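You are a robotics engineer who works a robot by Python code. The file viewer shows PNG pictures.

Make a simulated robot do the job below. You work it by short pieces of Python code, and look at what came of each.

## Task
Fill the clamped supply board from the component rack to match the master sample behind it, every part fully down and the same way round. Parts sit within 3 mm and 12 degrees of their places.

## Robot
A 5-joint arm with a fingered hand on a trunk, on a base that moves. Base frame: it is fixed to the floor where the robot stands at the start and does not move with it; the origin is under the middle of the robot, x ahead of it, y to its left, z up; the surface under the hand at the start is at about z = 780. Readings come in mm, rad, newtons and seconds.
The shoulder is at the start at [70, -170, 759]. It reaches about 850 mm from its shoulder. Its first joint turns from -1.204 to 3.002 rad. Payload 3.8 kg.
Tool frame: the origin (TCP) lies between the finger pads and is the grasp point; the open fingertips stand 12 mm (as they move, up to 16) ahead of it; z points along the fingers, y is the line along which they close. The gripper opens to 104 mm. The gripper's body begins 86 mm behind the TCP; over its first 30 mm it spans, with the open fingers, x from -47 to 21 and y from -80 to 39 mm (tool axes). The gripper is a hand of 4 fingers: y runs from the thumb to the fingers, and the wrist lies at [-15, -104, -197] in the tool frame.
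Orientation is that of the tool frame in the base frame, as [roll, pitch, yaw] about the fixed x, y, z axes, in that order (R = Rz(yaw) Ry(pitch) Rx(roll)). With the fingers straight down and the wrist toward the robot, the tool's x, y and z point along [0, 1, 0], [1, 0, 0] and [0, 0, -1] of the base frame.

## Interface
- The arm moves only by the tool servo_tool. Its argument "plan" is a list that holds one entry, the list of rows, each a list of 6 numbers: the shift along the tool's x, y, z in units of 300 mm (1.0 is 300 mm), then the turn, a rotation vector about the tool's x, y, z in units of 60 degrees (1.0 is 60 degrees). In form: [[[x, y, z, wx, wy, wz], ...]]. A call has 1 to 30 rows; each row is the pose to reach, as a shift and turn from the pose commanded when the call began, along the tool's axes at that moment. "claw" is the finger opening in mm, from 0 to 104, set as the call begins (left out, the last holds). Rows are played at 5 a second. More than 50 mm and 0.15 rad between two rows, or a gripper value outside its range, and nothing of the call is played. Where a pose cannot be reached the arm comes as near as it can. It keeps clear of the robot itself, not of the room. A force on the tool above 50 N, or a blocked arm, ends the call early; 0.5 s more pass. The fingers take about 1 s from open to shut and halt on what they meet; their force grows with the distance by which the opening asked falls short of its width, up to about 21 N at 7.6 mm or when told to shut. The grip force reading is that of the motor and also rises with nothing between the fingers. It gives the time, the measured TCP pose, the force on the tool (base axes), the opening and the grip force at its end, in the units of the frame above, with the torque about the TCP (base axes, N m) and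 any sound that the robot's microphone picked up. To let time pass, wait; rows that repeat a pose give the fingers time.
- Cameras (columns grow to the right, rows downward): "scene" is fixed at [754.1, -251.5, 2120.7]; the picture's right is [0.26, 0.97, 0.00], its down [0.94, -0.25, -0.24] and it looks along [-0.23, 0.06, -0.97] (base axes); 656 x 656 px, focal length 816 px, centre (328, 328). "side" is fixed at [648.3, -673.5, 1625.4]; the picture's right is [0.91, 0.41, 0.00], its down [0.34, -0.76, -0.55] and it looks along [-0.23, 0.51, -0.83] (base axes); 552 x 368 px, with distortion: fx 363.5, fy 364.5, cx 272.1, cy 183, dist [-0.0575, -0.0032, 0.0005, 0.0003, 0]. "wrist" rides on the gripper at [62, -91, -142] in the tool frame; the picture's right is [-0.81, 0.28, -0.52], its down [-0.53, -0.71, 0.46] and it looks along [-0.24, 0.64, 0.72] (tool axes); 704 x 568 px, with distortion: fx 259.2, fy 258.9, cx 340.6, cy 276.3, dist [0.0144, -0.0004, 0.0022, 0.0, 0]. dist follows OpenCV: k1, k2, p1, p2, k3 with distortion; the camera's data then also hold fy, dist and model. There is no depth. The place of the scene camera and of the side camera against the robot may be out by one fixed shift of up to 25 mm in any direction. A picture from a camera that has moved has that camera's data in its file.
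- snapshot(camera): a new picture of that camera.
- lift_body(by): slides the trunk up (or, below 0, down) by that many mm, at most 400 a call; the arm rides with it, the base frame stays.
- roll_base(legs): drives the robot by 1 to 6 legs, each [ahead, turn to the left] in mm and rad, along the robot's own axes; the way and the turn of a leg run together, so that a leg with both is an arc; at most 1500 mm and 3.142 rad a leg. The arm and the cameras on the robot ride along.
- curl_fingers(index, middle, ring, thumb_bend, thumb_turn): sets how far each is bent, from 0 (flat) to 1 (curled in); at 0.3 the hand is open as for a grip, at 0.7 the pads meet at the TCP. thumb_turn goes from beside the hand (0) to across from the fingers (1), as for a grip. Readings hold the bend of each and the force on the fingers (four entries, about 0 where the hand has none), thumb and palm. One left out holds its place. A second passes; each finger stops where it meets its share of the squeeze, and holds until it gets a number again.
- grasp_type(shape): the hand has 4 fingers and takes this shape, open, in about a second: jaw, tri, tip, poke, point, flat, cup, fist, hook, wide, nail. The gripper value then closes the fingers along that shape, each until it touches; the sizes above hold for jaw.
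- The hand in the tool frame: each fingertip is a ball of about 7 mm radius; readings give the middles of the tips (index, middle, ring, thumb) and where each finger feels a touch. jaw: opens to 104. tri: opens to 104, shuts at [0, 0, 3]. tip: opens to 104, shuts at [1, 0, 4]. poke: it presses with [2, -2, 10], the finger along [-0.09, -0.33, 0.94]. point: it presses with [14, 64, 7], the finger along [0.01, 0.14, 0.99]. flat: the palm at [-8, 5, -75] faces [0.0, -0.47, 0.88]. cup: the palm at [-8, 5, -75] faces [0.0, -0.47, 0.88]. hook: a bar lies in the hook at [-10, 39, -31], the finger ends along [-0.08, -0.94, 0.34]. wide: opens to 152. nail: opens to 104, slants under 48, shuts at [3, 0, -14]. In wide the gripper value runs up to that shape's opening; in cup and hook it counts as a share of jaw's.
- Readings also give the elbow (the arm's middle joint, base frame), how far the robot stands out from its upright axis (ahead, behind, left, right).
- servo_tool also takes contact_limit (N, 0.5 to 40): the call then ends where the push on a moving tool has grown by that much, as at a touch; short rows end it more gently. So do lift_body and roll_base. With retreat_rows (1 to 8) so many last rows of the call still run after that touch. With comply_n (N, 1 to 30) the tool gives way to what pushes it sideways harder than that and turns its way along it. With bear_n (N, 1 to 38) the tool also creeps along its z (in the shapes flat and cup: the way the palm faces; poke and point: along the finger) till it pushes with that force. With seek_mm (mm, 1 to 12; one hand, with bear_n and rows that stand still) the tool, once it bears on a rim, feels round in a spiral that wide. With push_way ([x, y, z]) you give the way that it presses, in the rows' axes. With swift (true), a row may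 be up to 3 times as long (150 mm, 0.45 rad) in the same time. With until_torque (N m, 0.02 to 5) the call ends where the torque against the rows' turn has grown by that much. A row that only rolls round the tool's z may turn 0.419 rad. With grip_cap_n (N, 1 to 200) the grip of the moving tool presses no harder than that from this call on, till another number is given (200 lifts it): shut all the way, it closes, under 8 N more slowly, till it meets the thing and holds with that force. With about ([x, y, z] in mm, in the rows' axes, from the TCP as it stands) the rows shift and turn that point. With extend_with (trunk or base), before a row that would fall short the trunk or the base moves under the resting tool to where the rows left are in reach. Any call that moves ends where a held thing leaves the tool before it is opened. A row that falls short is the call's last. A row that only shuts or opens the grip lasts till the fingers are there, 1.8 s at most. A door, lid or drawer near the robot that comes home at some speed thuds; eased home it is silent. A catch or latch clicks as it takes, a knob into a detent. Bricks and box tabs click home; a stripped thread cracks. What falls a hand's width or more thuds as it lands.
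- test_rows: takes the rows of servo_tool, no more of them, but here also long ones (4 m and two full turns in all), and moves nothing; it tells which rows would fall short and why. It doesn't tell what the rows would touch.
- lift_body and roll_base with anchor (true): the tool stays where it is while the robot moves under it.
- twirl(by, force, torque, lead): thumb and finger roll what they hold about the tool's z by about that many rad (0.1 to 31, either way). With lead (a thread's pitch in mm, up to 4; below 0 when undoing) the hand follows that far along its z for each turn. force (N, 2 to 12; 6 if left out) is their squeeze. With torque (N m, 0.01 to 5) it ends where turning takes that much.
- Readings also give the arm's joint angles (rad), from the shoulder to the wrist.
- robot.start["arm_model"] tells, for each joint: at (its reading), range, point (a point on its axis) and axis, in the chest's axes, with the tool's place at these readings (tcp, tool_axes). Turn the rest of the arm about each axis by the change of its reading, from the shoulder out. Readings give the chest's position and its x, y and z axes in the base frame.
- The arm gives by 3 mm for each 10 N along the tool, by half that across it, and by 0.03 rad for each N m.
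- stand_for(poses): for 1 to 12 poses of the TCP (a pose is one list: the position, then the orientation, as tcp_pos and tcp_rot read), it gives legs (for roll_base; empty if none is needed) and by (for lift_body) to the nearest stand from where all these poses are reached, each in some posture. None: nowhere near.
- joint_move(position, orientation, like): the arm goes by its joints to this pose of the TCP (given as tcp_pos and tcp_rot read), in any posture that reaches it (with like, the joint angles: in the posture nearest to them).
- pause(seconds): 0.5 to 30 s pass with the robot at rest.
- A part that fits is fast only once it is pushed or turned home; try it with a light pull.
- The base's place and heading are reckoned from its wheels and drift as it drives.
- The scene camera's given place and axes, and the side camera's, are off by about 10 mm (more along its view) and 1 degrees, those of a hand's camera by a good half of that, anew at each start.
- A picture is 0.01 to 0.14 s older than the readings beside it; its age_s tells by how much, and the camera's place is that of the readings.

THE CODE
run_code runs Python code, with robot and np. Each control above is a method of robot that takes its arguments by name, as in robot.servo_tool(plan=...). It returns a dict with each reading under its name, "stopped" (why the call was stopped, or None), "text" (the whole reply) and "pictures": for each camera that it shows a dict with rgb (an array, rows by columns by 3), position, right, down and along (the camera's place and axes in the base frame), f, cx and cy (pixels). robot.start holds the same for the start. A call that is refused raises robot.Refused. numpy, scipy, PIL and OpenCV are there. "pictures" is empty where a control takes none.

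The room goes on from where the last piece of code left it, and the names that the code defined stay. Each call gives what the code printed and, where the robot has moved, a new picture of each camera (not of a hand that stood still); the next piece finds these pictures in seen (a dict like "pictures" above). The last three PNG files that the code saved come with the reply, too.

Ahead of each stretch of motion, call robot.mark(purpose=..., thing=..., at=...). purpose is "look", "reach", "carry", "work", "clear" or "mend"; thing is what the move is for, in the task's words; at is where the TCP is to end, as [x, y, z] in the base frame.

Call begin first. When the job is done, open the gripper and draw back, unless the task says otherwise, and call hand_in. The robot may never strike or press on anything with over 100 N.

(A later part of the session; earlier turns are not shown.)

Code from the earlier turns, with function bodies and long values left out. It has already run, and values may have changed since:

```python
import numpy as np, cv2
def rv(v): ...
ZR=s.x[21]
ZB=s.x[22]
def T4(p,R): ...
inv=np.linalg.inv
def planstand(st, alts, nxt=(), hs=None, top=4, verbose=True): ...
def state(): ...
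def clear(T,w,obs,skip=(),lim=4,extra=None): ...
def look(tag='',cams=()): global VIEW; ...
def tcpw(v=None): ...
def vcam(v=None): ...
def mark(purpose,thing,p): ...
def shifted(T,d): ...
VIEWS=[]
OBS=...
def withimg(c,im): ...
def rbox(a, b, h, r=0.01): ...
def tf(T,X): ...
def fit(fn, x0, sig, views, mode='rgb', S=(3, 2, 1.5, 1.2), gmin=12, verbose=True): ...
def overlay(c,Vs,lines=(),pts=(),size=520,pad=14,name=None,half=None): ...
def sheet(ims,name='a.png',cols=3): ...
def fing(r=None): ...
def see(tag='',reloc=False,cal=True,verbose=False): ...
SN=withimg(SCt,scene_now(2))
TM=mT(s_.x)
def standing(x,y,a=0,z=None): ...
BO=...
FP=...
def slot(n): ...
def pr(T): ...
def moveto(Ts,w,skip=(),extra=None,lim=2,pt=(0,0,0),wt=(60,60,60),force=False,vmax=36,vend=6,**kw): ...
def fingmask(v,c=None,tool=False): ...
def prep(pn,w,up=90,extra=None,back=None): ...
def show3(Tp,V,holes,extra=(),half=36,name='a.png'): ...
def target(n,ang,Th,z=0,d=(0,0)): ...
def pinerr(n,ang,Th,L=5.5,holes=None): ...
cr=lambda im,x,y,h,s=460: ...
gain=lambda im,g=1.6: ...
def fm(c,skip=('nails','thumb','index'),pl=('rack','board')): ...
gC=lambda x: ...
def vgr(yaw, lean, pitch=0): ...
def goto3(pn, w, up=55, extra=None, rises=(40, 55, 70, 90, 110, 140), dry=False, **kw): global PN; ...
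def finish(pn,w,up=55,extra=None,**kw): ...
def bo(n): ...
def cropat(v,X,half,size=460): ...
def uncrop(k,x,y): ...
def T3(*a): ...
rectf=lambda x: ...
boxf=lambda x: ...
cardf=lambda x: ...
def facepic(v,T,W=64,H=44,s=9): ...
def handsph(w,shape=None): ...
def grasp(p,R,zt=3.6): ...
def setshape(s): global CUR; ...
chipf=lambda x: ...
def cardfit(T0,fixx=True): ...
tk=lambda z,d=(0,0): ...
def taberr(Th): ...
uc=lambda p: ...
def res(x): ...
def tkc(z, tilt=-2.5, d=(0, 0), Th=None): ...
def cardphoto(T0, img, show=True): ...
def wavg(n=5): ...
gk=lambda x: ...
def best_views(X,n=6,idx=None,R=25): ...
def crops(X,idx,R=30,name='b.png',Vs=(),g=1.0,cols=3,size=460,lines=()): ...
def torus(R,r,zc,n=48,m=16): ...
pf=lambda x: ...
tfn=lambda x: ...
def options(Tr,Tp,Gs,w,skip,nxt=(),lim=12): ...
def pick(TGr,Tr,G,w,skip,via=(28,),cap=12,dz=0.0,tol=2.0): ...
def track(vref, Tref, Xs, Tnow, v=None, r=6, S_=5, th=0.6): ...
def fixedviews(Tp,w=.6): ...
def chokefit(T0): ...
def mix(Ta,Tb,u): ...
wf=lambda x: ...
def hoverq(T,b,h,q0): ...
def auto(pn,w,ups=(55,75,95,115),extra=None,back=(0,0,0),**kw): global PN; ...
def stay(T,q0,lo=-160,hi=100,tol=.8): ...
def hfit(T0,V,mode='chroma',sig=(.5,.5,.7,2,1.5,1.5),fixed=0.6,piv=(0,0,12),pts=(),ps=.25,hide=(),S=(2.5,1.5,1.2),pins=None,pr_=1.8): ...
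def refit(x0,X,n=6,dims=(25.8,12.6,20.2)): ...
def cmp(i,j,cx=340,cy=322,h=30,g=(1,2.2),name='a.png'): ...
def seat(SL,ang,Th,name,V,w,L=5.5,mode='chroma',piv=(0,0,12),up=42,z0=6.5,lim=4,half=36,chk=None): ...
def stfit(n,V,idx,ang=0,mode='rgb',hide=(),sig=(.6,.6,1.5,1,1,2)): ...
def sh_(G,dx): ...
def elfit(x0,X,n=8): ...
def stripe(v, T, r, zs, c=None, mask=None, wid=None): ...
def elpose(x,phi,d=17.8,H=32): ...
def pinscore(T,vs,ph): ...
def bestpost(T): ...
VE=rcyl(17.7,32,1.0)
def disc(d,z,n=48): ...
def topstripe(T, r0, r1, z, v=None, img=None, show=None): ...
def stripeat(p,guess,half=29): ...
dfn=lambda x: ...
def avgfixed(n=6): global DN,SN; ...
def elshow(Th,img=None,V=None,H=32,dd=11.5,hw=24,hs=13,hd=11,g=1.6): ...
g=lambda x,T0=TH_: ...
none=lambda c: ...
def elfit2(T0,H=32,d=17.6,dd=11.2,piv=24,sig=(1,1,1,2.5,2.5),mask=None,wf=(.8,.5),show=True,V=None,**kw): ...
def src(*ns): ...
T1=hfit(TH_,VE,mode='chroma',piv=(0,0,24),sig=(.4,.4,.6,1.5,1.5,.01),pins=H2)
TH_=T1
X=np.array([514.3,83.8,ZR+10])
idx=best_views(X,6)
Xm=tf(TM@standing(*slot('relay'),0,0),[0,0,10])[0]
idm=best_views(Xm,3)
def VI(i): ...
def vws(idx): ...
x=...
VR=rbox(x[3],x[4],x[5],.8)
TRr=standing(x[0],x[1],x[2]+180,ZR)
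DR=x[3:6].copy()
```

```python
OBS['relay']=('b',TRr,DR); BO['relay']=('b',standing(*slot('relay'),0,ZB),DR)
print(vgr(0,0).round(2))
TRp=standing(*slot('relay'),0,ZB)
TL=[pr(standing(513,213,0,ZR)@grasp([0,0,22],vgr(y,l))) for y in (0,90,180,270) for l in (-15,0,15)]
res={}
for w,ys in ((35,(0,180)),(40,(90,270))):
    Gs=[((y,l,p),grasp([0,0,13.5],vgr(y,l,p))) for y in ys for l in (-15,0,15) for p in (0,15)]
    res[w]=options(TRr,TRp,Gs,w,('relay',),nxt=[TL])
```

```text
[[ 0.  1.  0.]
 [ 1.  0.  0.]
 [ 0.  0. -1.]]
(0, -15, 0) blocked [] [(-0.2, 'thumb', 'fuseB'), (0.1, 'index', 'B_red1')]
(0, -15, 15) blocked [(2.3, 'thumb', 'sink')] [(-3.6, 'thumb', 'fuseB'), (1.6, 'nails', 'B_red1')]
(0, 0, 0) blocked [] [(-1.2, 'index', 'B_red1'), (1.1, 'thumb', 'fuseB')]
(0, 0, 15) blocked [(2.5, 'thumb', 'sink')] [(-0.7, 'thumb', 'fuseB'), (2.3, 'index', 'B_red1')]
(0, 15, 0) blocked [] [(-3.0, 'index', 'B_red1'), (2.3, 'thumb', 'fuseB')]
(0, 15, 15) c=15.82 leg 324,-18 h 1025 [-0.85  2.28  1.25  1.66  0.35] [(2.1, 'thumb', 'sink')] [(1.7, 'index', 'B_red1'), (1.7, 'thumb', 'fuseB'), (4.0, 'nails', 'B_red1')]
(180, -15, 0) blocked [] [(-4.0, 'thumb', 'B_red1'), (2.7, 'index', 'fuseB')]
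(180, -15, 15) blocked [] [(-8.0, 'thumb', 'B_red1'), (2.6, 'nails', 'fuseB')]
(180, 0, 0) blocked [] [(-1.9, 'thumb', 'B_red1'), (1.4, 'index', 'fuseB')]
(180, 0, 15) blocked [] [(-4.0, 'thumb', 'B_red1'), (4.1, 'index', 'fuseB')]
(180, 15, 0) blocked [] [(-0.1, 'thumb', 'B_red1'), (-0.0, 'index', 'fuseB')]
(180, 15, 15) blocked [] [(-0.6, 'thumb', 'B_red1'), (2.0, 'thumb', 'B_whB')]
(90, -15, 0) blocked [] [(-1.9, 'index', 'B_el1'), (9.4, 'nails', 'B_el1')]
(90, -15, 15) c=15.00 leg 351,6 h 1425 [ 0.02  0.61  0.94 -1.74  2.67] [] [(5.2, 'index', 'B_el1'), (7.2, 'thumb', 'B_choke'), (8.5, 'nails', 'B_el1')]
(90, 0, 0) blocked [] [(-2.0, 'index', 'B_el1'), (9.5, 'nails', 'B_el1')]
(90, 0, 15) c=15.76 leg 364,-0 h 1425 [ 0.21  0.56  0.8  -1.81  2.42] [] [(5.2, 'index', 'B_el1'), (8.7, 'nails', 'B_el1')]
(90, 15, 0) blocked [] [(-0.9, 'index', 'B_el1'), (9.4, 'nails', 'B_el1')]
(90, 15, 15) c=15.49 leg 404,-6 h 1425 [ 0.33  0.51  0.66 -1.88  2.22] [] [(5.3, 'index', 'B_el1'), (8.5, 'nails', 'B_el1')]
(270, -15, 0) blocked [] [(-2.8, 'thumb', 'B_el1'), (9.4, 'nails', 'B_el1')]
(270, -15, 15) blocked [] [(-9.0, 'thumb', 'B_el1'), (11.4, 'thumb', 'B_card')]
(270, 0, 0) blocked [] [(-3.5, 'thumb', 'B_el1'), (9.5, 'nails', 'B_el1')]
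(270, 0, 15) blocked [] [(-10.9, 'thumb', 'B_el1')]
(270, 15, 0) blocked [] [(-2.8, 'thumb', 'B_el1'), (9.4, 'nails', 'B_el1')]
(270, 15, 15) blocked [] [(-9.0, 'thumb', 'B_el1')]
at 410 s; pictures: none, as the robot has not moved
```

```python
Gs=[((y,l,p),grasp([0,0,14],vgr(y,l,p))) for y,ps in ((90,(12,22)),(270,(-15,-24))) for l in (-25,-12,0,12,25) for p in ps]
res=options(TRr,TRp,Gs,39,('relay',),nxt=[TL])
```

```text
(90, -25, 12) c=15.64 leg 307,12 h 1425 [-0.01  0.65  0.88 -1.62  2.84] [] [(3.4, 'thumb', 'B_choke'), (4.7, 'index', 'B_el1'), (9.0, 'nails', 'B_el1')]
(90, -25, 22) blocked [] [(-4.1, 'thumb', 'B_choke'), (8.7, 'index', 'B_el1')]
(90, -12, 12) c=14.46 leg 280,6 h 1385 [ 0.21  0.63  0.89 -1.82  2.56] [] [(4.6, 'index', 'B_el1'), (9.0, 'nails', 'B_el1'), (11.2, 'thumb', 'B_choke')]
(90, -12, 22) c=15.86 leg 404,6 h 1425 [-0.05  0.61  0.94 -1.79  2.64] [] [(6.2, 'thumb', 'B_choke'), (8.8, 'index', 'B_el1'), (9.3, 'nails', 'B_el1')]
(90, 0, 12) c=15.44 leg 357,-2 h 1425 [ 0.22  0.54  0.86 -1.82  2.42] [] [(4.6, 'index', 'B_el1'), (9.2, 'nails', 'B_el1')]
(90, 0, 22) c=16.49 leg 408,2 h 1425 [ 0.12  0.58  0.8  -1.84  2.45] [] [(8.8, 'index', 'B_el1'), (9.5, 'nails', 'B_el1')]
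(90, 12, 12) c=14.90 leg 378,-6 h 1425 [ 0.35  0.5   0.69 -1.85  2.24] [] [(4.7, 'index', 'B_el1'), (9.0, 'nails', 'B_el1')]
no single-leg stand
no single-leg stand
no single-leg stand
(270, -25, -15) c=15.30 leg 199,-10 h 1025 [-0.87  2.28  1.05  1.22  2.13] [(5.0, 'ring', 'capB'), (7.9, 'ring', 'sink')] [(4.4, 'thumb', 'B_el1'), (8.1, 'ring', 'fuseB'), (9.0, 'nails', 'B_el1')]
(270, -25, -24) blocked [(-3.6, 'ring', 'capB'), (5.0, 'palm', 'capB')] [(4.0, 'ring', 'fuseB'), (6.2, 'middle', 'fuseB')]
(270, -12, -15) c=15.70 leg 173,-12 h 1065 [-0.92  2.4   1.19  0.92  2.03] [] [(4.3, 'thumb', 'B_el1'), (9.0, 'nails', 'B_el1')]
no single-leg stand
no single-leg stand
(270, 0, -24) c=11.90 leg 263,-48 h 1345 [ 0.68 -0.25  0.83 -1.41 -1.05] [] [(8.4, 'thumb', 'B_el1'), (9.7, 'nails', 'B_el1')]
(270, 12, -15) c=13.58 leg 279,-48 h 1265 [ 0.44 -0.3   1.49 -1.62 -1.21] [] [(4.4, 'thumb', 'B_el1'), (7.8, 'index', 'B_choke'), (9.0, 'nails', 'B_el1')]
(270, 12, -24) c=10.21 leg 254,-40 h 1385 [ 0.51 -0.13  1.02 -1.26 -1.12] [] [(4.7, 'index', 'B_choke'), (8.4, 'thumb', 'B_el1'), (9.4, 'nails', 'B_el1')]
(270, 25, -15) blocked [] [(-0.4, 'index', 'B_choke'), (4.4, 'thumb', 'B_el1')]
(270, 25, -24) blocked [] [(-6.0, 'index', 'B_choke'), (8.2, 'thumb', 'B_el1')]
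at 410 s; pictures: none, as the robot has not moved
```

```python
def minclr(T,w,skip=(),lim=14):
    c=fm(clear(T,w,OBS,skip,lim)); return c[0] if c else (lim,'','')
cand=[]
for y in (0,90,180,270):
    wd=DR[0] if y in (0,180) else DR[1]; rows=[]
    for l in (-25,-15,0,15,25):
        for p in (-5,0,5):
            for o in (-7,-4,0,4,7):
                G=grasp([0,o,14.5] if y in (0,180) else [o,0,14.5],vgr(y,l,p))
                a=minclr(TRp@G,wd+5.5,('relay',)); b=minclr(TRr@G,wd+8,('relay',)); rows.append((min(a[0],b[0]),l,p,o,a,b,G))
    rows.sort(key=lambda r:-r[0]); print('yaw',y)
    for r in rows[:9]: print('  ',r[:6])
    cand+=[(y,)+r for r in rows]
```

```text
yaw 0
   (1.5, -25, -5, 0, (1.5, 'index', 'B_red1'), (14, '', ''))
   (0.8, -15, 0, 0, (0.8, 'thumb', 'fuseB'), (14, '', ''))
   (0.7, 0, -5, -4, (0.7, 'thumb', 'fuseB'), (14, '', ''))
   (0.6, 0, 5, 0, (0.6, 'index', 'B_red1'), (11.5, 'thumb', 'sink'))
   (0.5, -15, -5, 0, (0.5, 'index', 'B_red1'), (14, '', ''))
   (0.3, -15, -5, -4, (0.3, 'thumb', 'fuseB'), (14, '', ''))
   (0.0, -25, 0, 0, (0.0, 'thumb', 'fuseB'), (14, '', ''))
   (-0.0, 15, 0, -4, (-0.0, 'thumb', 'fuseB'), (14, '', ''))
   (-0.2, -25, -5, -4, (-0.2, 'thumb', 'fuseB'), (14, '', ''))
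yaw 90
   (5.4, 15, 5, -7, (5.4, 'index', 'B_el1'), (14, '', ''))
   (5.1, 25, 5, -7, (5.1, 'index', 'B_card'), (14, '', ''))
   (5.0, -25, 5, 7, (5.0, 'index', 'B_el1'), (14, '', ''))
   (5.0, 25, 5, -4, (5.0, 'index', 'B_el1'), (14, '', ''))
   (4.0, 15, 0, -7, (4.0, 'index', 'B_el1'), (14, '', ''))
   (3.9, 25, 0, -4, (3.9, 'index', 'B_el1'), (14, '', ''))
   (3.7, 15, 5, -4, (3.7, 'index', 'B_el1'), (14, '', ''))
   (3.6, -15, 5, 7, (3.6, 'index', 'B_el1'), (14, '', ''))
   (3.5, -25, 0, 7, (3.5, 'index', 'B_el1'), (14, '', ''))
yaw 180
   (1.2, 25, 5, 0, (1.2, 'thumb', 'B_red1'), (14, '', ''))
   (1.1, 0, 5, -4, (1.1, 'index', 'fuseB'), (14, '', ''))
   (0.9, 15, 5, -4, (0.9, 'index', 'fuseB'), (14, '', ''))
   (0.7, 15, 0, 0, (0.7, 'thumb', 'B_red1'), (14, '', ''))
   (0.3, 0, -5, 0, (0.3, 'thumb', 'B_red1'), (11.3, 'index', 'sink'))
   (0.2, 25, 0, 0, (0.2, 'index', 'fuseB'), (13.7, 'index', 'sink'))
   (0.1, -15, 5, -7, (0.1, 'index', 'fuseB'), (14, '', ''))
   (0.1, 0, 5, -7, (0.1, 'index', 'fuseB'), (14, '', ''))
   (0.1, 15, 5, -7, (0.1, 'index', 'fuseB'), (14, '', ''))
yaw 270
   (4.5, 25, -5, 7, (4.5, 'thumb', 'B_el1'), (14, '', ''))
   (3.5, 25, 0, 7, (3.5, 'thumb', 'B_el1'), (14, '', ''))
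   (3.2, -15, -5, -7, (3.2, 'thumb', 'B_el1'), (8.8, 'ring', 'sink'))
   (3.2, 15, -5, 7, (3.2, 'thumb', 'B_el1'), (14, '', ''))
   (2.9, -25, -5, -4, (2.9, 'thumb', 'B_el1'), (4.1, 'ring', 'sink'))
   (2.9, 25, -5, 4, (2.9, 'thumb', 'B_el1'), (14, '', ''))
   (2.6, 25, 5, 7, (2.6, 'thumb', 'B_el1'), (14, '', ''))
   (1.8, -15, -5, -4, (1.8, 'thumb', 'B_el1'), (11.6, 'ring', 'sink'))
   (1.8, 15, -5, 4, (1.8, 'thumb', 'B_el1'), (14, '', ''))
at 410 s; pictures: none, as the robot has not moved
```

```python
Gs=[((y,l,p,o),grasp([o,0,13.7],vgr(y,l,p))) for y,l,p,o in [(270,22,-8,6),(270,15,-8,7),(270,8,-8,7),(270,-15,-8,-7),(90,15,8,-6),(90,-15,8,6),(90,0,8,-7),(90,0,8,7)]]
res=options(TRr,TRp,Gs,37,('relay',),nxt=[TL])
```

```text
(270, 22, -8, 6) c=11.65 leg 369,6 h 1425 [-0.87  0.99  1.35  0.02  0.52] [] [(3.6, 'index', 'B_choke'), (4.4, 'thumb', 'B_el1'), (10.4, 'nails', 'B_el1')]
(270, 15, -8, 7) c=13.80 leg 387,10 h 1425 [-0.95  1.01  1.2   0.24  0.69] [] [(4.1, 'thumb', 'B_el1'), (5.9, 'index', 'B_choke'), (10.5, 'nails', 'B_el1')]
(270, 8, -8, 7) c=14.98 leg 116,-10 h 1105 [-0.9   2.39  1.41  0.39  1.85] [] [(3.3, 'thumb', 'B_el1'), (9.0, 'index', 'B_choke'), (10.5, 'nails', 'B_el1')]
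(270, -15, -8, -7) c=14.55 leg 135,-4 h 1025 [-0.86  2.2   0.96  1.12  2.02] [(8.5, 'ring', 'sink')] [(4.1, 'thumb', 'B_el1'), (10.5, 'nails', 'B_el1')]
(90, 15, 8, -6) c=14.71 leg 383,-10 h 1425 [ 0.38  0.46  0.71 -1.86  2.18] [] [(5.8, 'index', 'B_el1'), (10.4, 'nails', 'B_el1')]
(90, -15, 8, 6) c=14.57 leg 285,6 h 1425 [ 0.17  0.59  0.85 -1.67  2.65] [] [(4.4, 'index', 'B_el1'), (8.3, 'thumb', 'B_choke'), (10.4, 'nails', 'B_el1')]
(90, 0, 8, -7) c=14.50 leg 346,-4 h 1425 [ 0.26  0.52  0.86 -1.79  2.4 ] [] [(4.6, 'index', 'B_el1'), (10.6, 'nails', 'B_el1')]
(90, 0, 8, 7) c=13.86 leg 318,-2 h 1425 [ 0.3   0.52  0.79 -1.78  2.41] [] [(3.3, 'index', 'B_el1'), (10.7, 'nails', 'B_el1')]
at 410 s; pictures: none, as the robot has not moved
```

```python
res.sort(key=lambda r:r[0]); c_,lab,GR,pn=res[0]; print(lab,pn['st'].round(2),pn['leg'])
Tt=TRp@GR; print(Tt.round(2))
planstand(pn['st'],[pr(Tt)],[TL],top=4)
print(OBS['B_choke'])
for z in (0,8,16,30): print(z,fm(clear(shifted(Tt,[0,0,z]),37,OBS,lim=9)),fm(clear(shifted(Tt,[0,0,z]),29,OBS,lim=9)))
```

```text
(270, 22, -8, 6) [ -85.69   53.11    1.32 1425.4    -0.87    0.99    1.35    0.02    0.52] (np.float64(369.4201332641937), np.float64(0.10300197567710463))
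[[   0.93   -0.     -0.37  416.01]
 [   0.05   -0.99    0.13 -347.66]
 [  -0.37   -0.14   -0.92  817.46]
 [   0.      0.      0.      1.  ]]
c=7.30 alt0 leg 44,-61.8 base -56,83,14 h 1385 q [ 0.35  0.57  0.81 -1.53  1.36] k 2.3 kz 1.3 e 0.00 detour 311
c=7.35 alt0 leg 0,-60.5 base -86,53,15 h 1345 q [ 0.38  0.58  0.93 -1.69  1.36] k 2.2 kz 1.0 e 0.00 detour 362
c=7.76 alt0 leg 110,-69.6 base -8,121,6 h 1345 q [ 0.27  0.58  1.1  -1.69  1.28] k 2.0 kz 1.0 e 0.00 detour 339
c=7.90 alt0 leg 105,-63.5 base -14,122,12 h 1425 q [ 0.33  0.58  0.63 -1.33  1.34] k 2.8 kz 1.8 e 0.00 detour 237
('b', array([[   1.   ,   -0.   ,    0.   ,  452.976],
       [   0.   ,    1.   ,    0.   , -412.019],
       [   0.   ,    0.   ,    1.   ,  800.49 ],
       [   0.   ,    0.   ,    0.   ,    1.   ]]), array([33., 20., 36.]))
0 [(3.6, 'index', 'B_choke'), (4.4, 'thumb', 'B_el1')] [(5.2, 'index', 'B_choke'), (7.3, 'thumb', 'B_el1')]
8 [(6.1, 'thumb', 'B_el1'), (8.4, 'index', 'B_choke')] []
16 [(8.6, 'thumb', 'B_el1')] []
30 [] []
at 410 s; pictures: none, as the robot has not moved
```

```python
TG=TRr@GR
mark('reach','relay',TG[:3,3])
auto(pn,41,claw=41,back=(0,0,15))
avgfixed(); sheet([overlay(SN,[tf(TRr,VR)],half=26),overlay(withimg(vcam(),gain(VIEW['c']['rgb'],1.4)),[tf(TRr,VR)],half=60)],cols=2)
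```

```text
rows 9 dh 0 arm path ({}, (170, 'B_card')) min sv 0.36 drive ({}, (202, 'sink'), -86) end [507.  84. 898.] []
t=412.8 stop=None tcp [ 397.4 -329.1  899. ] F [1.1, -0.7, 0.2] w 41.1 g 0.0 h 1425.4 q [-1.06  1.25  1.26  0.47  0.82] []
t=415.3 stop=None tcp [504.9  83.9 899.7] F [0.9, 0.5, 0.0] w 41.1 g 0.1 h 1425.7 q [-1.06  1.25  1.26  0.47  0.82] []
base [-88.6  50.7] 76.16
relocate score 9.5/14 shift [ 0.5 -7.5] deg -0.25
view 141 11 holes; tcp [505.27  92.14 898.75]
stand [-89.  57.] 76.3 planned [-86.  53.] 75.8
residual [-0.3  0.4  0.1]
at 415 s; pictures: scene, wrist, side, a.png
```

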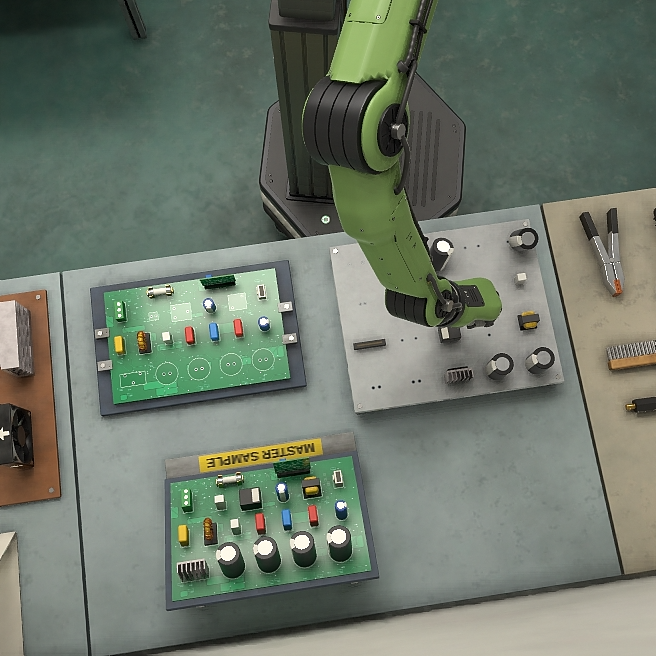

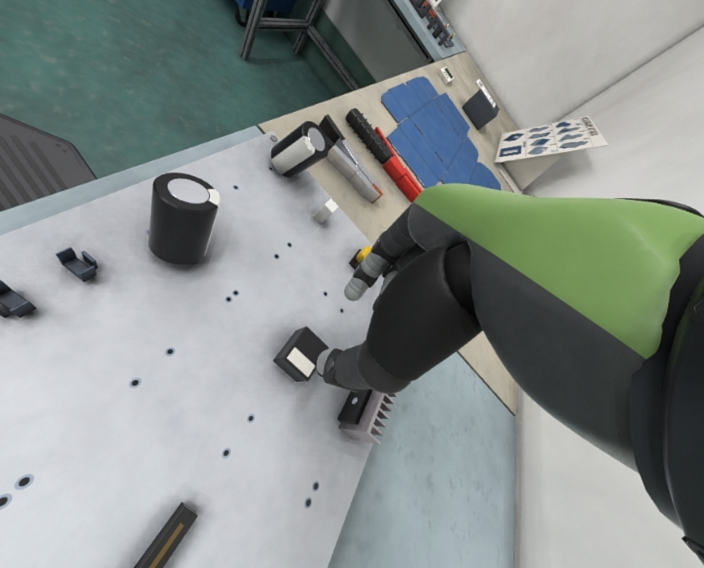

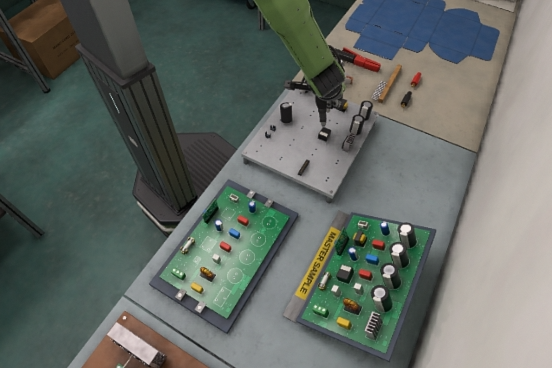

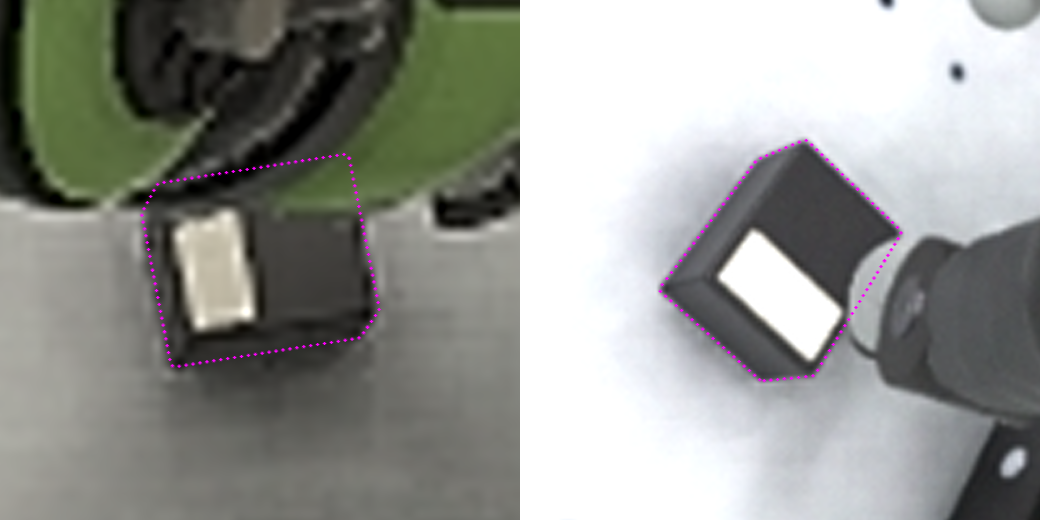

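```python
pick(TG,TRr,GR,41,skip=('relay',),via=(26,))
TH_=inv(tcpw())@TRr; avgfixed()
T1=hfit(TH_,VR,mode='rgb',piv=(6,0,13),sig=(.5,.5,.5,1.5,1.5,1.5)); show3(tcpw()@T1,VR,FP['relay'][0],half=45)
```

```text
near {}
goal err [ 0.  0. -0.] deg [-0.4  0.5  0.1] q [-0.88  1.    1.34  0.04  0.53]
t=419.0 stop=None tcp [507.2  85.2 843.7] F [0.3, -0.6, 0.2] w 41.1 g 0.1 h 1425.6 q [-0.88  1.    1.34  0.04  0.53] []
  ff [0.0, 0.1, 0.1, 0.1, 0.0, 0.1] tips [0.3, 26.7, 4.9] [0.3, -28.2, 2.9] touch None meanF None
view 142 10 holes; tcp [507.39  85.34 843.48]
grasp off [-0.54 -1.73 -0.04] [ 0.4 -0.6  0.2]
t=420.9 stop=None tcp [507.2  85.1 843.7] F [-0.8, -0.5, -0.1] w 29.2 g 12.6 h 1425.6 q [-0.88  1.    1.34  0.04  0.53] []
  ff [10.8, 0.0, 0.1, 0.0, 10.8, 0.0] tips [0.1, 18.8, 3.1] [0.1, -22.1, 3.5] touch [[0.3, 15.5, 3.9], None, None, [-0.2, -17.1, 1.8]] meanF [-0.02, -0.1, 0.02]
view 143 10 holes; tcp [507.28  85.32 843.53]
tips [[508.0, 103.5, 11.4], [508.9, 63.0, 17.0]]
fit [-0.02 -1.19  0.22  1.6   0.23 -0.59] +- [0.13 0.13 0.19 0.61 0.64 0.44] n 327 med 0.03
at 421 s; pictures: scene, wrist, side, a.png
```

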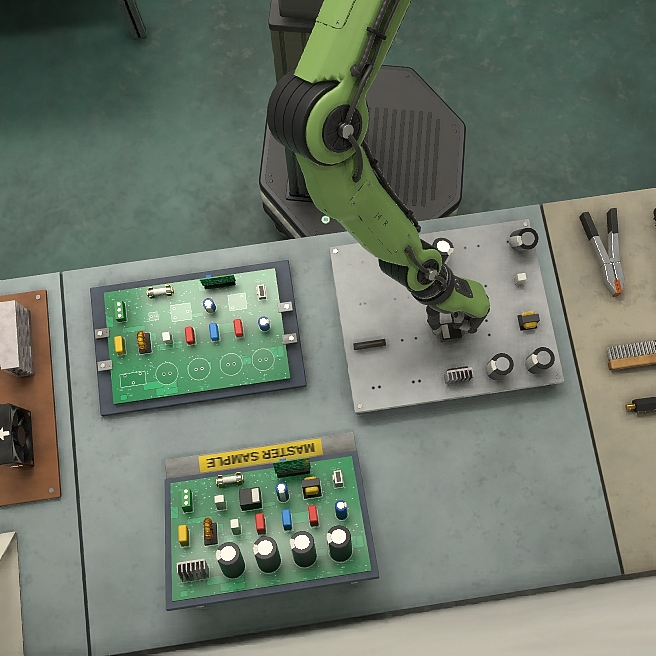

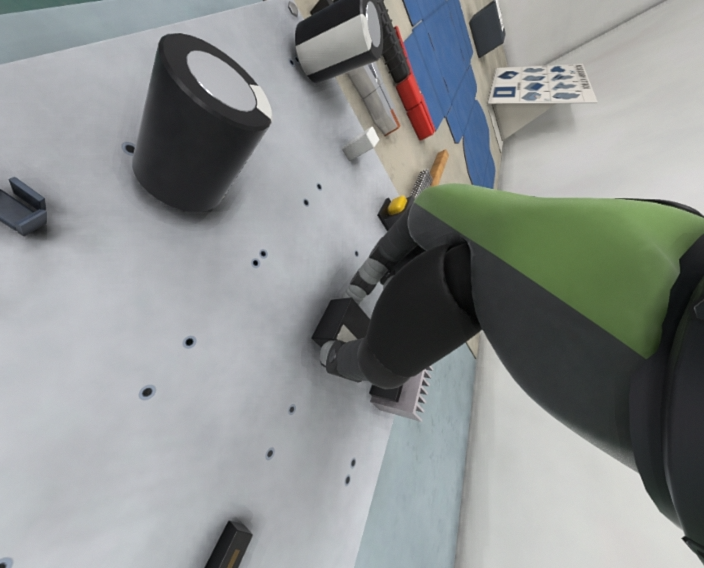

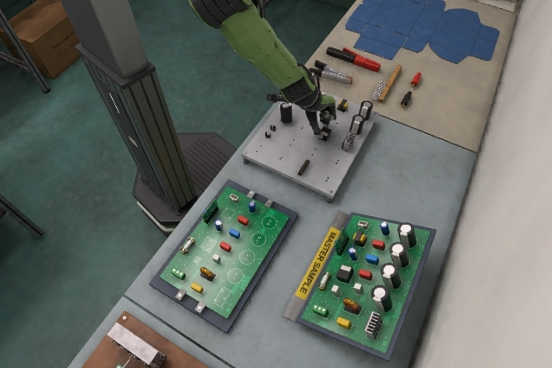

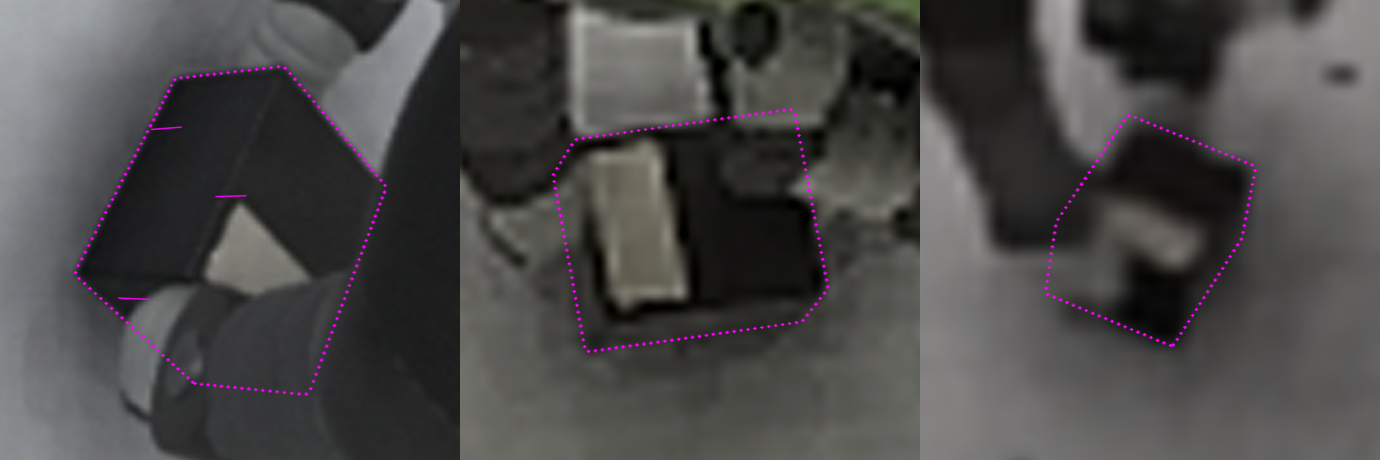

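```python
TH_=T1; OBS.pop('relay',None)
def boxsph(Th,d,r=7):
    o=np.array([(x,y,z,r) for x in np.linspace(-d[0]/2+r-1,d[0]/2-r+1,3) for y in np.linspace(-d[1]/2+r-1,d[1]/2-r+1,3) for z in np.linspace(r-6,d[2]-r+1,3)]); return np.c_[tf(Th,o[:,:3]),o[:,3]]
HS_=boxsph(TH_,DR)
Tt=target('relay',0,TH_,0); print(fm(clear(Tt,37,OBS,lim=9)))
pl=planstand(state(),[pr(Tt)],[TL],top=4)
for p_ in pl[:2]:
    for up in (75,): prep(p_,29,up=up,extra=HS_,back=[0,0,50])
```

```text
[(3.9, 'thumb', 'B_el1'), (4.6, 'index', 'B_choke')]
c=7.06 alt0 leg -29,-58.2 base -104,38,18 h 1346 q [ 0.37  0.59  0.91 -1.68  1.4 ] k 2.3 kz 1.0 e 0.00 detour 373
c=7.24 alt0 leg 45,-61.9 base -55,88,14 h 1386 q [ 0.32  0.59  0.84 -1.52  1.37] k 2.3 kz 1.3 e 0.00 detour 311
c=7.55 alt0 leg 104,-63.4 base -15,127,13 h 1426 q [ 0.3   0.59  0.66 -1.32  1.35] k 2.7 kz 1.8 e 0.00 detour 241
c=7.70 alt0 leg 86,-67.8 base -26,113,9 h 1346 q [ 0.26  0.59  1.09 -1.67  1.3 ] k 2.1 kz 1.0 e 0.00 detour 347
rows 22 dh -80 arm path ({}, (176, 'capC')) min sv 0.27 drive ({}, (232, 'capC'), -86) end [ 416. -348.  892.] []
rows 23 dh -40 arm path ({}, (169, 'capC')) min sv 0.27 drive ({}, (195, 'capB'), -55) end [ 416. -348.  892.] []
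at 421 s; pictures: none, as the robot has not moved
```

```python
mark('carry','relay',Tt[:3,3])
auto(pl[1],29,ups=(65,75,95),extra=HS_,back=(0,0,50)); fing()
avgfixed(); T1=hfit(TH_,VR,mode='rgb',piv=(6,0,13),sig=(.5,1,.5,2,2,1.5)); show3(tcpw()@T1,VR,FP['relay'][0],half=45)
```

```text
rows 23 dh -40 arm path ({}, (170, 'capC')) min sv 0.27 drive ({}, (186, 'capB'), -55) end [ 416. -348.  882.] []
t=425.9 stop=None tcp [520.1 269.2 922. ] F [0.5, 0.0, -0.1] w 28.8 g 11.9 h 1425.6 q [ 0.29  0.64  1.06 -1.79  1.34] []
t=429.5 stop=None tcp [ 430.3 -330.3  921.9] F [0.1, 0.6, -1.3] w 28.5 g 11.4 h 1426.7 q [ 0.29  0.64  1.06 -1.79  1.34] []
base [-56.9  89.8] 16.73
t=430.6 stop=None tcp [ 429.9 -330.1  883.4] F [-0.5, 0.1, -0.2] w 28.5 g 11.8 h 1387.1 q [ 0.29  0.64  1.06 -1.79  1.34] []
relocate score 12.4/17 shift [15.75 18.5 ] deg 2.25
view 144 52 holes; tcp [ 415.35 -346.44  883.67]
stand [-57.  92.] 14.5 planned [-55.  88.] 14.4
residual [ 0. -0. -0.]
  ff [9.7, 0.1, 0.1, 0.1, 9.6, 0.0] tips [-0.2, 19.6, 3.5] [0.1, -21.8, 3.3] touch [[0.2, 15.5, 4.0], None, None, [0.5, -16.8, 1.9]] meanF None
fit [-0.13 -0.49 -0.09  0.37 -0.29 -1.04] +- [0.23 0.2  0.35 0.75 0.8  0.55] n 279 med 0.01
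at 431 s; pictures: scene, wrist, side, a.png
```

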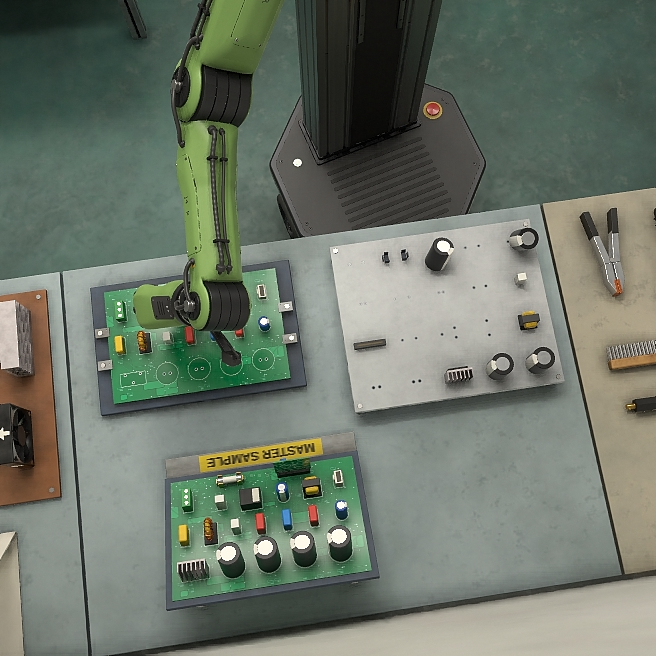

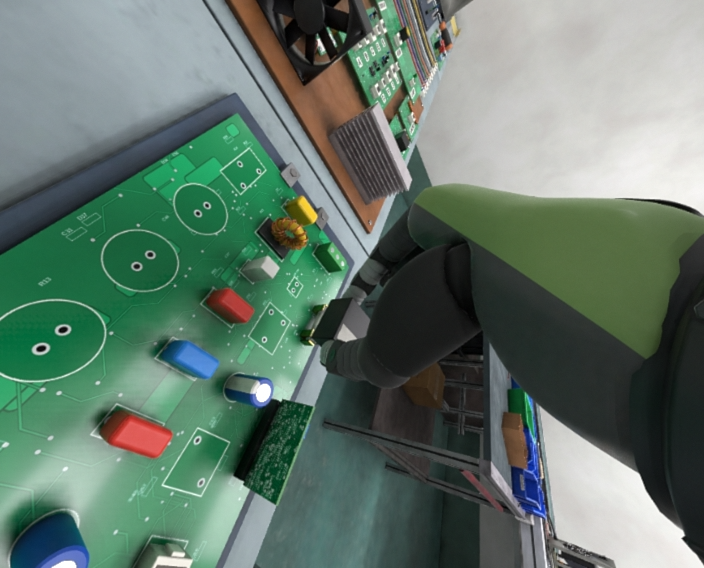

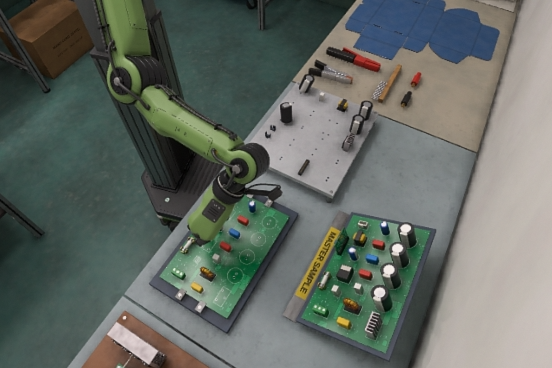

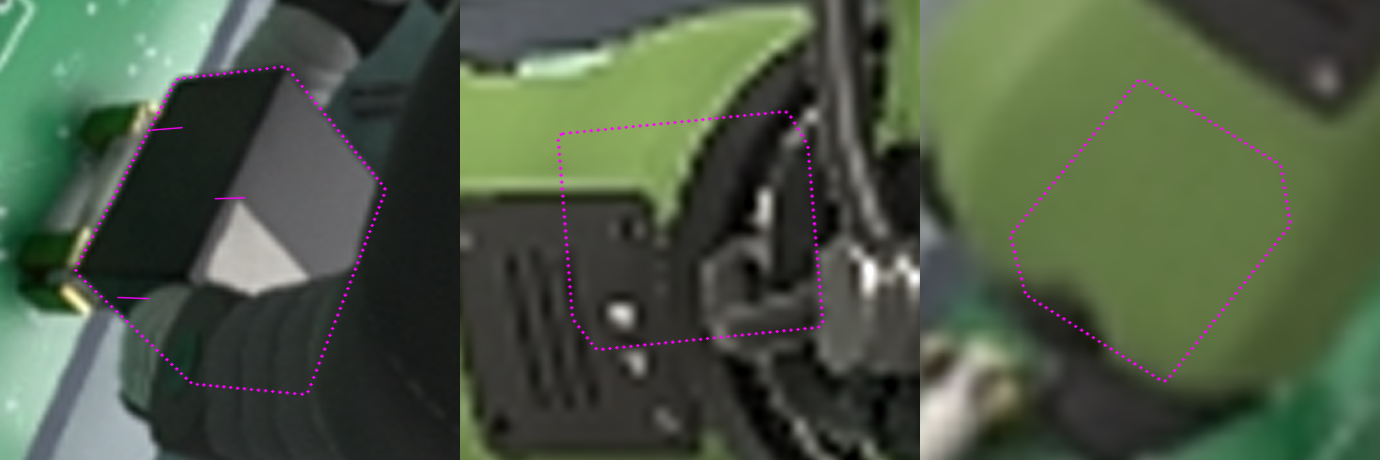

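```python
def rectz(x0,x1,y0,y1,z): return np.array([[x0,y0,z],[x1,y0,z],[x1,y1,z],[x0,y1,z]],float)
# label of the relay from the rack views
TR0=TRr
xl=fit(lambda x:[tf(TR0,rectz(-x[0],x[0],x[1],x[2],x[3]))],[11.8,4.5,14,20.2],[1,2,2,.5],vws([61,119,62,83,134,141]),S=(4,2.5,1.5))
LB=rectz(-xl[0],xl[0],xl[1],xl[2],xl[3])
wi=wavg(5); c0=vcam(); 
def wfit(T0,Vs,img,sig,piv,mode='rgb',S=(2.5,1.5,1.2),mask=None,extra=None):
    Pv=T4(piv,np.eye(3)); g=lambda x:T0@Pv@T4(x[:3],rv(np.radians(x[3:])))@inv(Pv); Tw=tcpw()
    x=fit(lambda x:[tf(Tw@g(x),v) for v in Vs],np.zeros(6),sig,[(withimg(vcam(),img),fingmask(VIEW) if mask is None else mask,1)],mode=mode,S=S,extra=None if extra is None else (lambda x:extra(g(x)))); return g(x)
def tipcon(d,ax=1,s=.3):
    # the part's middle lies half way between the two tips
    tp=VIEW['tips']; m=(tp[0]+tp[3])/2
    return lambda T:np.repeat([(tf(inv(T),m)[0][ax]-d)/s/3],9)
print(tf(inv(TH_),VIEW['tips'][[0,3]]).round(2),tf(inv(TH_),VI(143)['tips'][[0,3]]).round(2))
T1=wfit(TH_,[VR,LB],gain(wi,1.5),(.5,1,.5,2,2,1.5),(6,0,13))
T2=wfit(TH_,[VR,LB],gain(wi,1.5),(.5,1,.5,2,2,1.5),(6,0,13),extra=tipcon(0))
c=withimg(vcam(),gain(wi,1.8)); c3=vcam(VI(143)); 
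sheet([overlay(c,[tf(tcpw()@T2,VR),tf(tcpw()@T2,LB)],half=38,size=700),overlay(c,[tf(tcpw()@TH_,VR),tf(tcpw()@TH_,LB)],half=38,size=700)],cols=2)
```

```text
fit [11.21  3.87 14.09 20.32] +- [0.01 0.02 0.01 0.02] n 730 med 0.07
[[  5.78 -19.97  11.35]
 [  5.47  21.13  16.33]] [[  6.19 -19.2   11.7 ]
 [  5.39  21.45  16.18]]
fit [-0.15 -0.52 -0.17  0.43  0.35 -1.23] +- [0.23 0.2  0.36 0.76 0.81 0.54] n 279 med 0.02
fit [ 0.11 -0.27  0.26  0.56 -0.02 -1.35] +- [0.22 0.19 0.34 0.78 0.82 0.55] n 289 med 0.01
at 431 s; pictures: a.png
```

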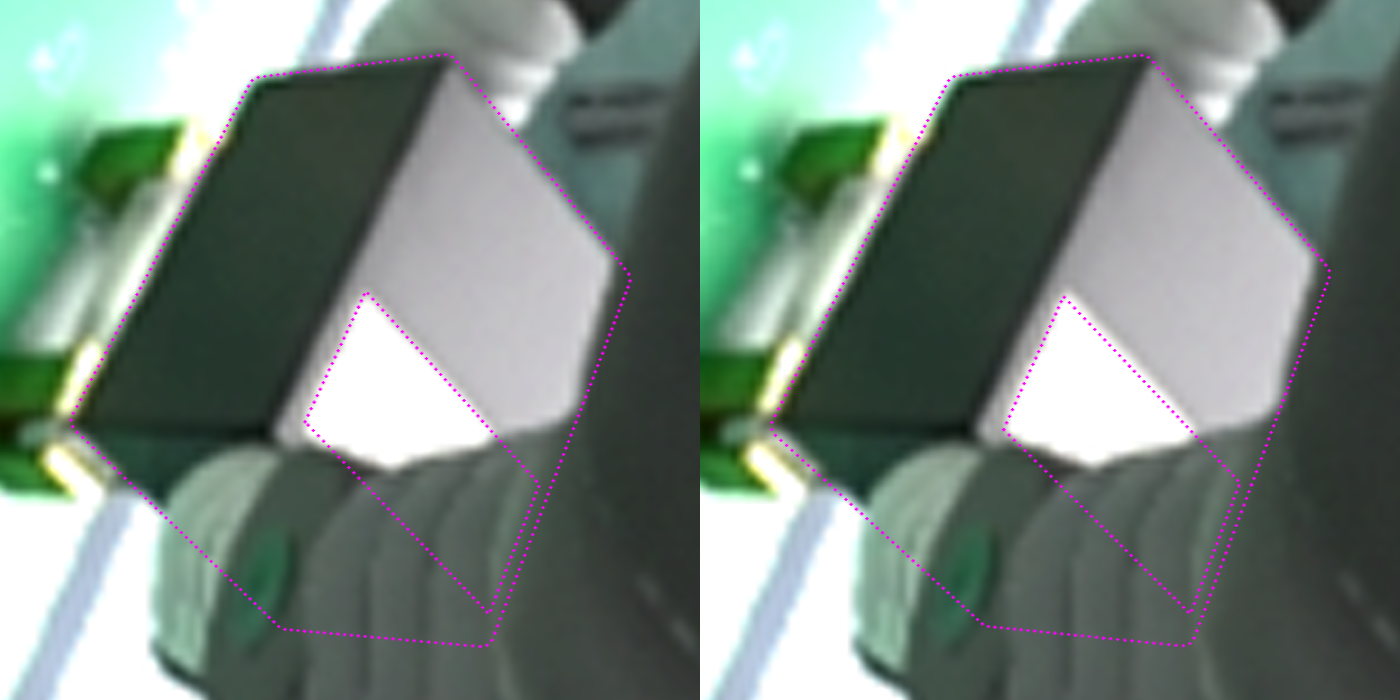

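```python
TH_=T1; PP=TH_[:3,3].copy(); HS_=boxsph(TH_,DR)
moveto([target('relay',0,TH_,32),target('relay',0,TH_,8.5)],29,pt=PP,skip=('board',),extra=HS_)
see('relay hover'); wi=wavg(4)
T1=wfit(TH_,[VR,LB],gain(wi,1.5),(.4,.4,.4,1.5,1.5,1),(6,0,13))
pinerr('relay',0,T1); c=withimg(vcam(),gain(wi,1.8)); Tp=tcpw()@T1
sheet([overlay(c,[tf(Tp,VR),tf(Tp,LB)],lines=[tf(Tp,[[x,y,0],[x,y,-5]]) for x,y in FP['relay'][0]],half=48,size=800)],cols=1)
```

```text
ori err [-0.3  0.2  0. ] near {}
t=432.3 stop=None tcp [ 415.3 -346.2  825.9] F [-0.5, 0.2, -0.3] w 28.4 g 11.9 h 1387.1 q [ 0.29  0.59  0.9  -1.55  1.37] []
view 145 38 holes; tcp [ 414.78 -346.45  825.29]
fit [-0.17 -0.03  0.21  0.12  0.28  1.19] +- [0.18 0.16 0.27 0.66 0.69 0.48] n 280 med 0.02
pin tips vs holes [[-1.51, 0.8, 2.55], [-1.08, 0.96, 2.56], [-1.08, 0.65, 2.71]] tilt/yaw [-0.2  0.5  1.1]
at 432 s; pictures: scene, wrist, side, a.png
```

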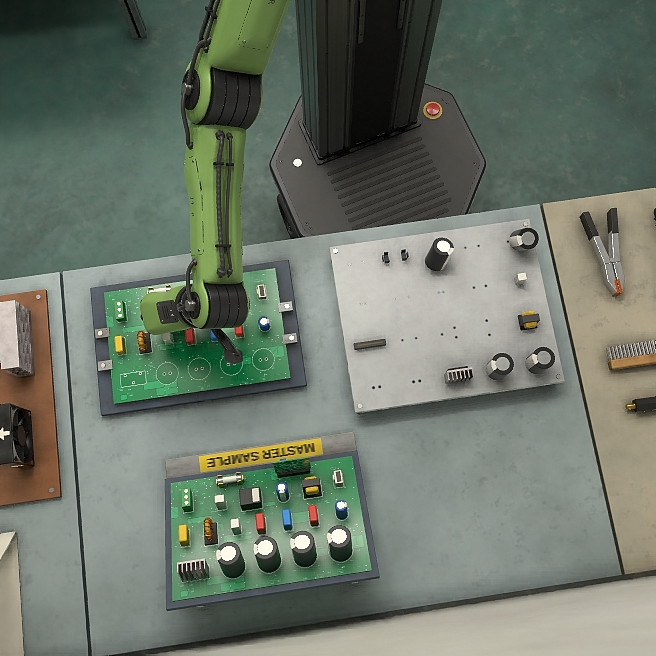

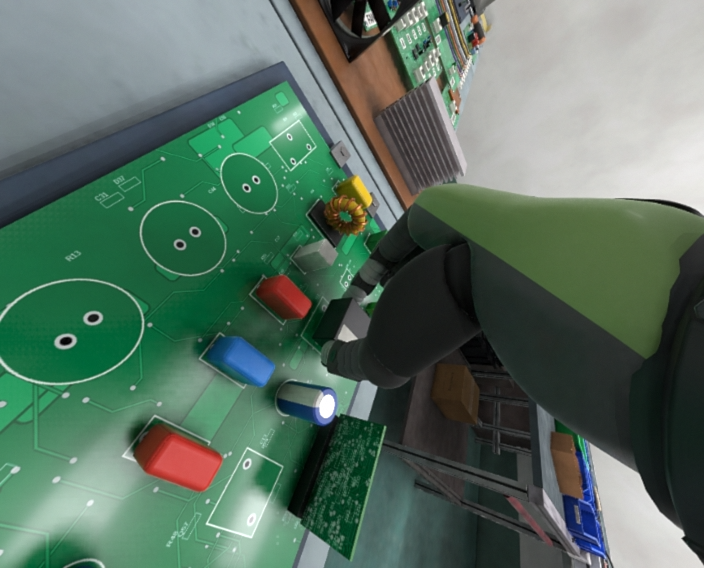

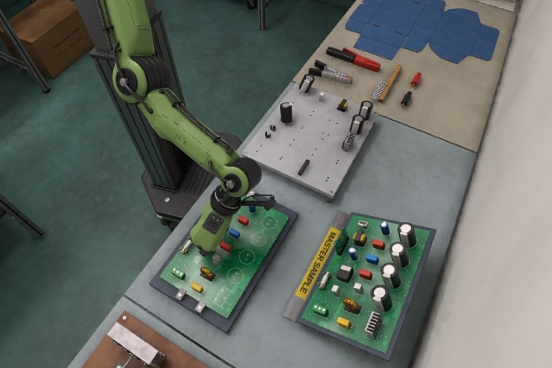

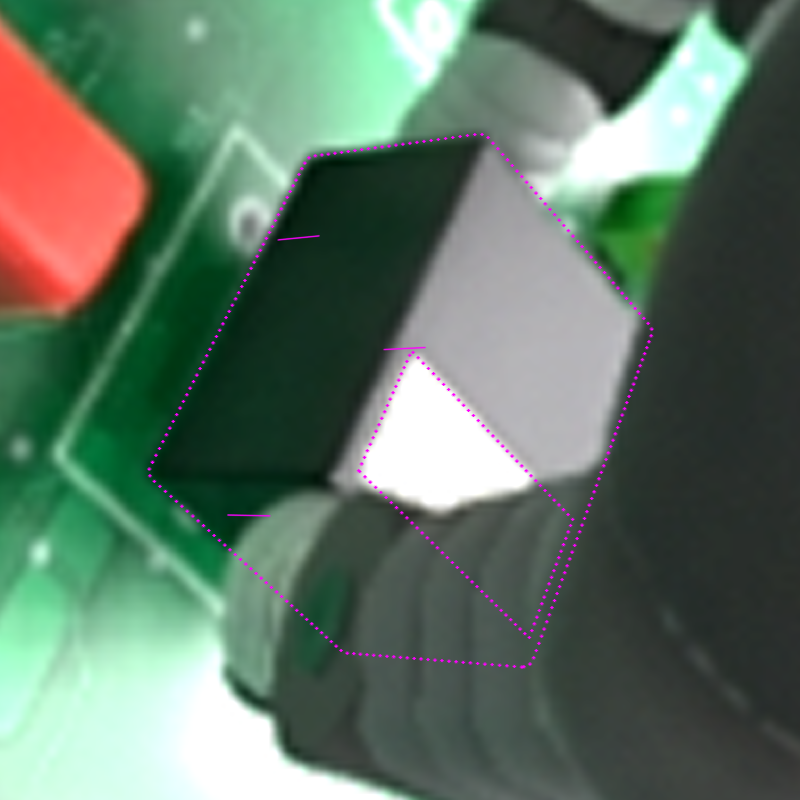

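```python
TH_=mix(TH_,T1,.6)
r=seat('relay',0,TH_,'relay',VR,36.5,L=5.2,lim=4,half=42,up=48,chk=lambda T:wfit(T,[VR,LB],gain(wavg(3),1.5),(.5,.5,1.2,2,2,1.5),(6,0,13)))
```

```text
t=435.5 stop=stopped in row 13: the force on the tool changed by as much as was asked; the commanded pose now lies on the row's line, as far along as the tool got tcp [ 415.8 -348.2  819. ] F [-0.6, 0.8, 0.7] w 28.3 g 12.2 h 1387.0 q [ 0.31  0.59  0.84 -1.5   1.37] [('stopped in row 13', "the force on the tool changed by as much as was asked; the commanded pose now lies on the row's line, as far along as the tool got")]
  ff [10.1, 0.0, 0.0, 0.0, 10.6, 0.0] tips [-0.2, 19.6, 3.5] [0.4, -22.2, 2.8] touch [[0.0, 15.2, 4.1], None, None, [-1.0, -16.3, 1.9]] meanF None
view 146 34 holes; tcp [ 416.41 -347.95  817.25]
fit [ 0.48  0.85  0.67 -1.17  2.61  1.2 ] +- [0.3  0.31 0.43 0.82 0.85 0.56] n 279 med 0.05
pin tips vs holes [[0.35, 0.0, 0.62], [0.83, 0.19, 0.71], [0.85, -0.16, 1.33]] tilt/yaw [-1.1  2.2  1.3]
t=437.9 stop=None tcp [ 417.1 -348.2  864.3] F [-0.1, -0.2, 0.3] w 36.8 g 0.1 h 1387.1 q [ 0.26  0.63  1.05 -1.7   1.36] []
view 147 46 holes; tcp [ 417.11 -348.68  865.37]
fit [1.03 0.63 1.32 0.68 0.99 0.02] +- [0.2  0.17 0.27 0.58 0.77 0.4 ] n 327 med 0.04
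at 438 s; pictures: scene, wrist, side, a.png
```

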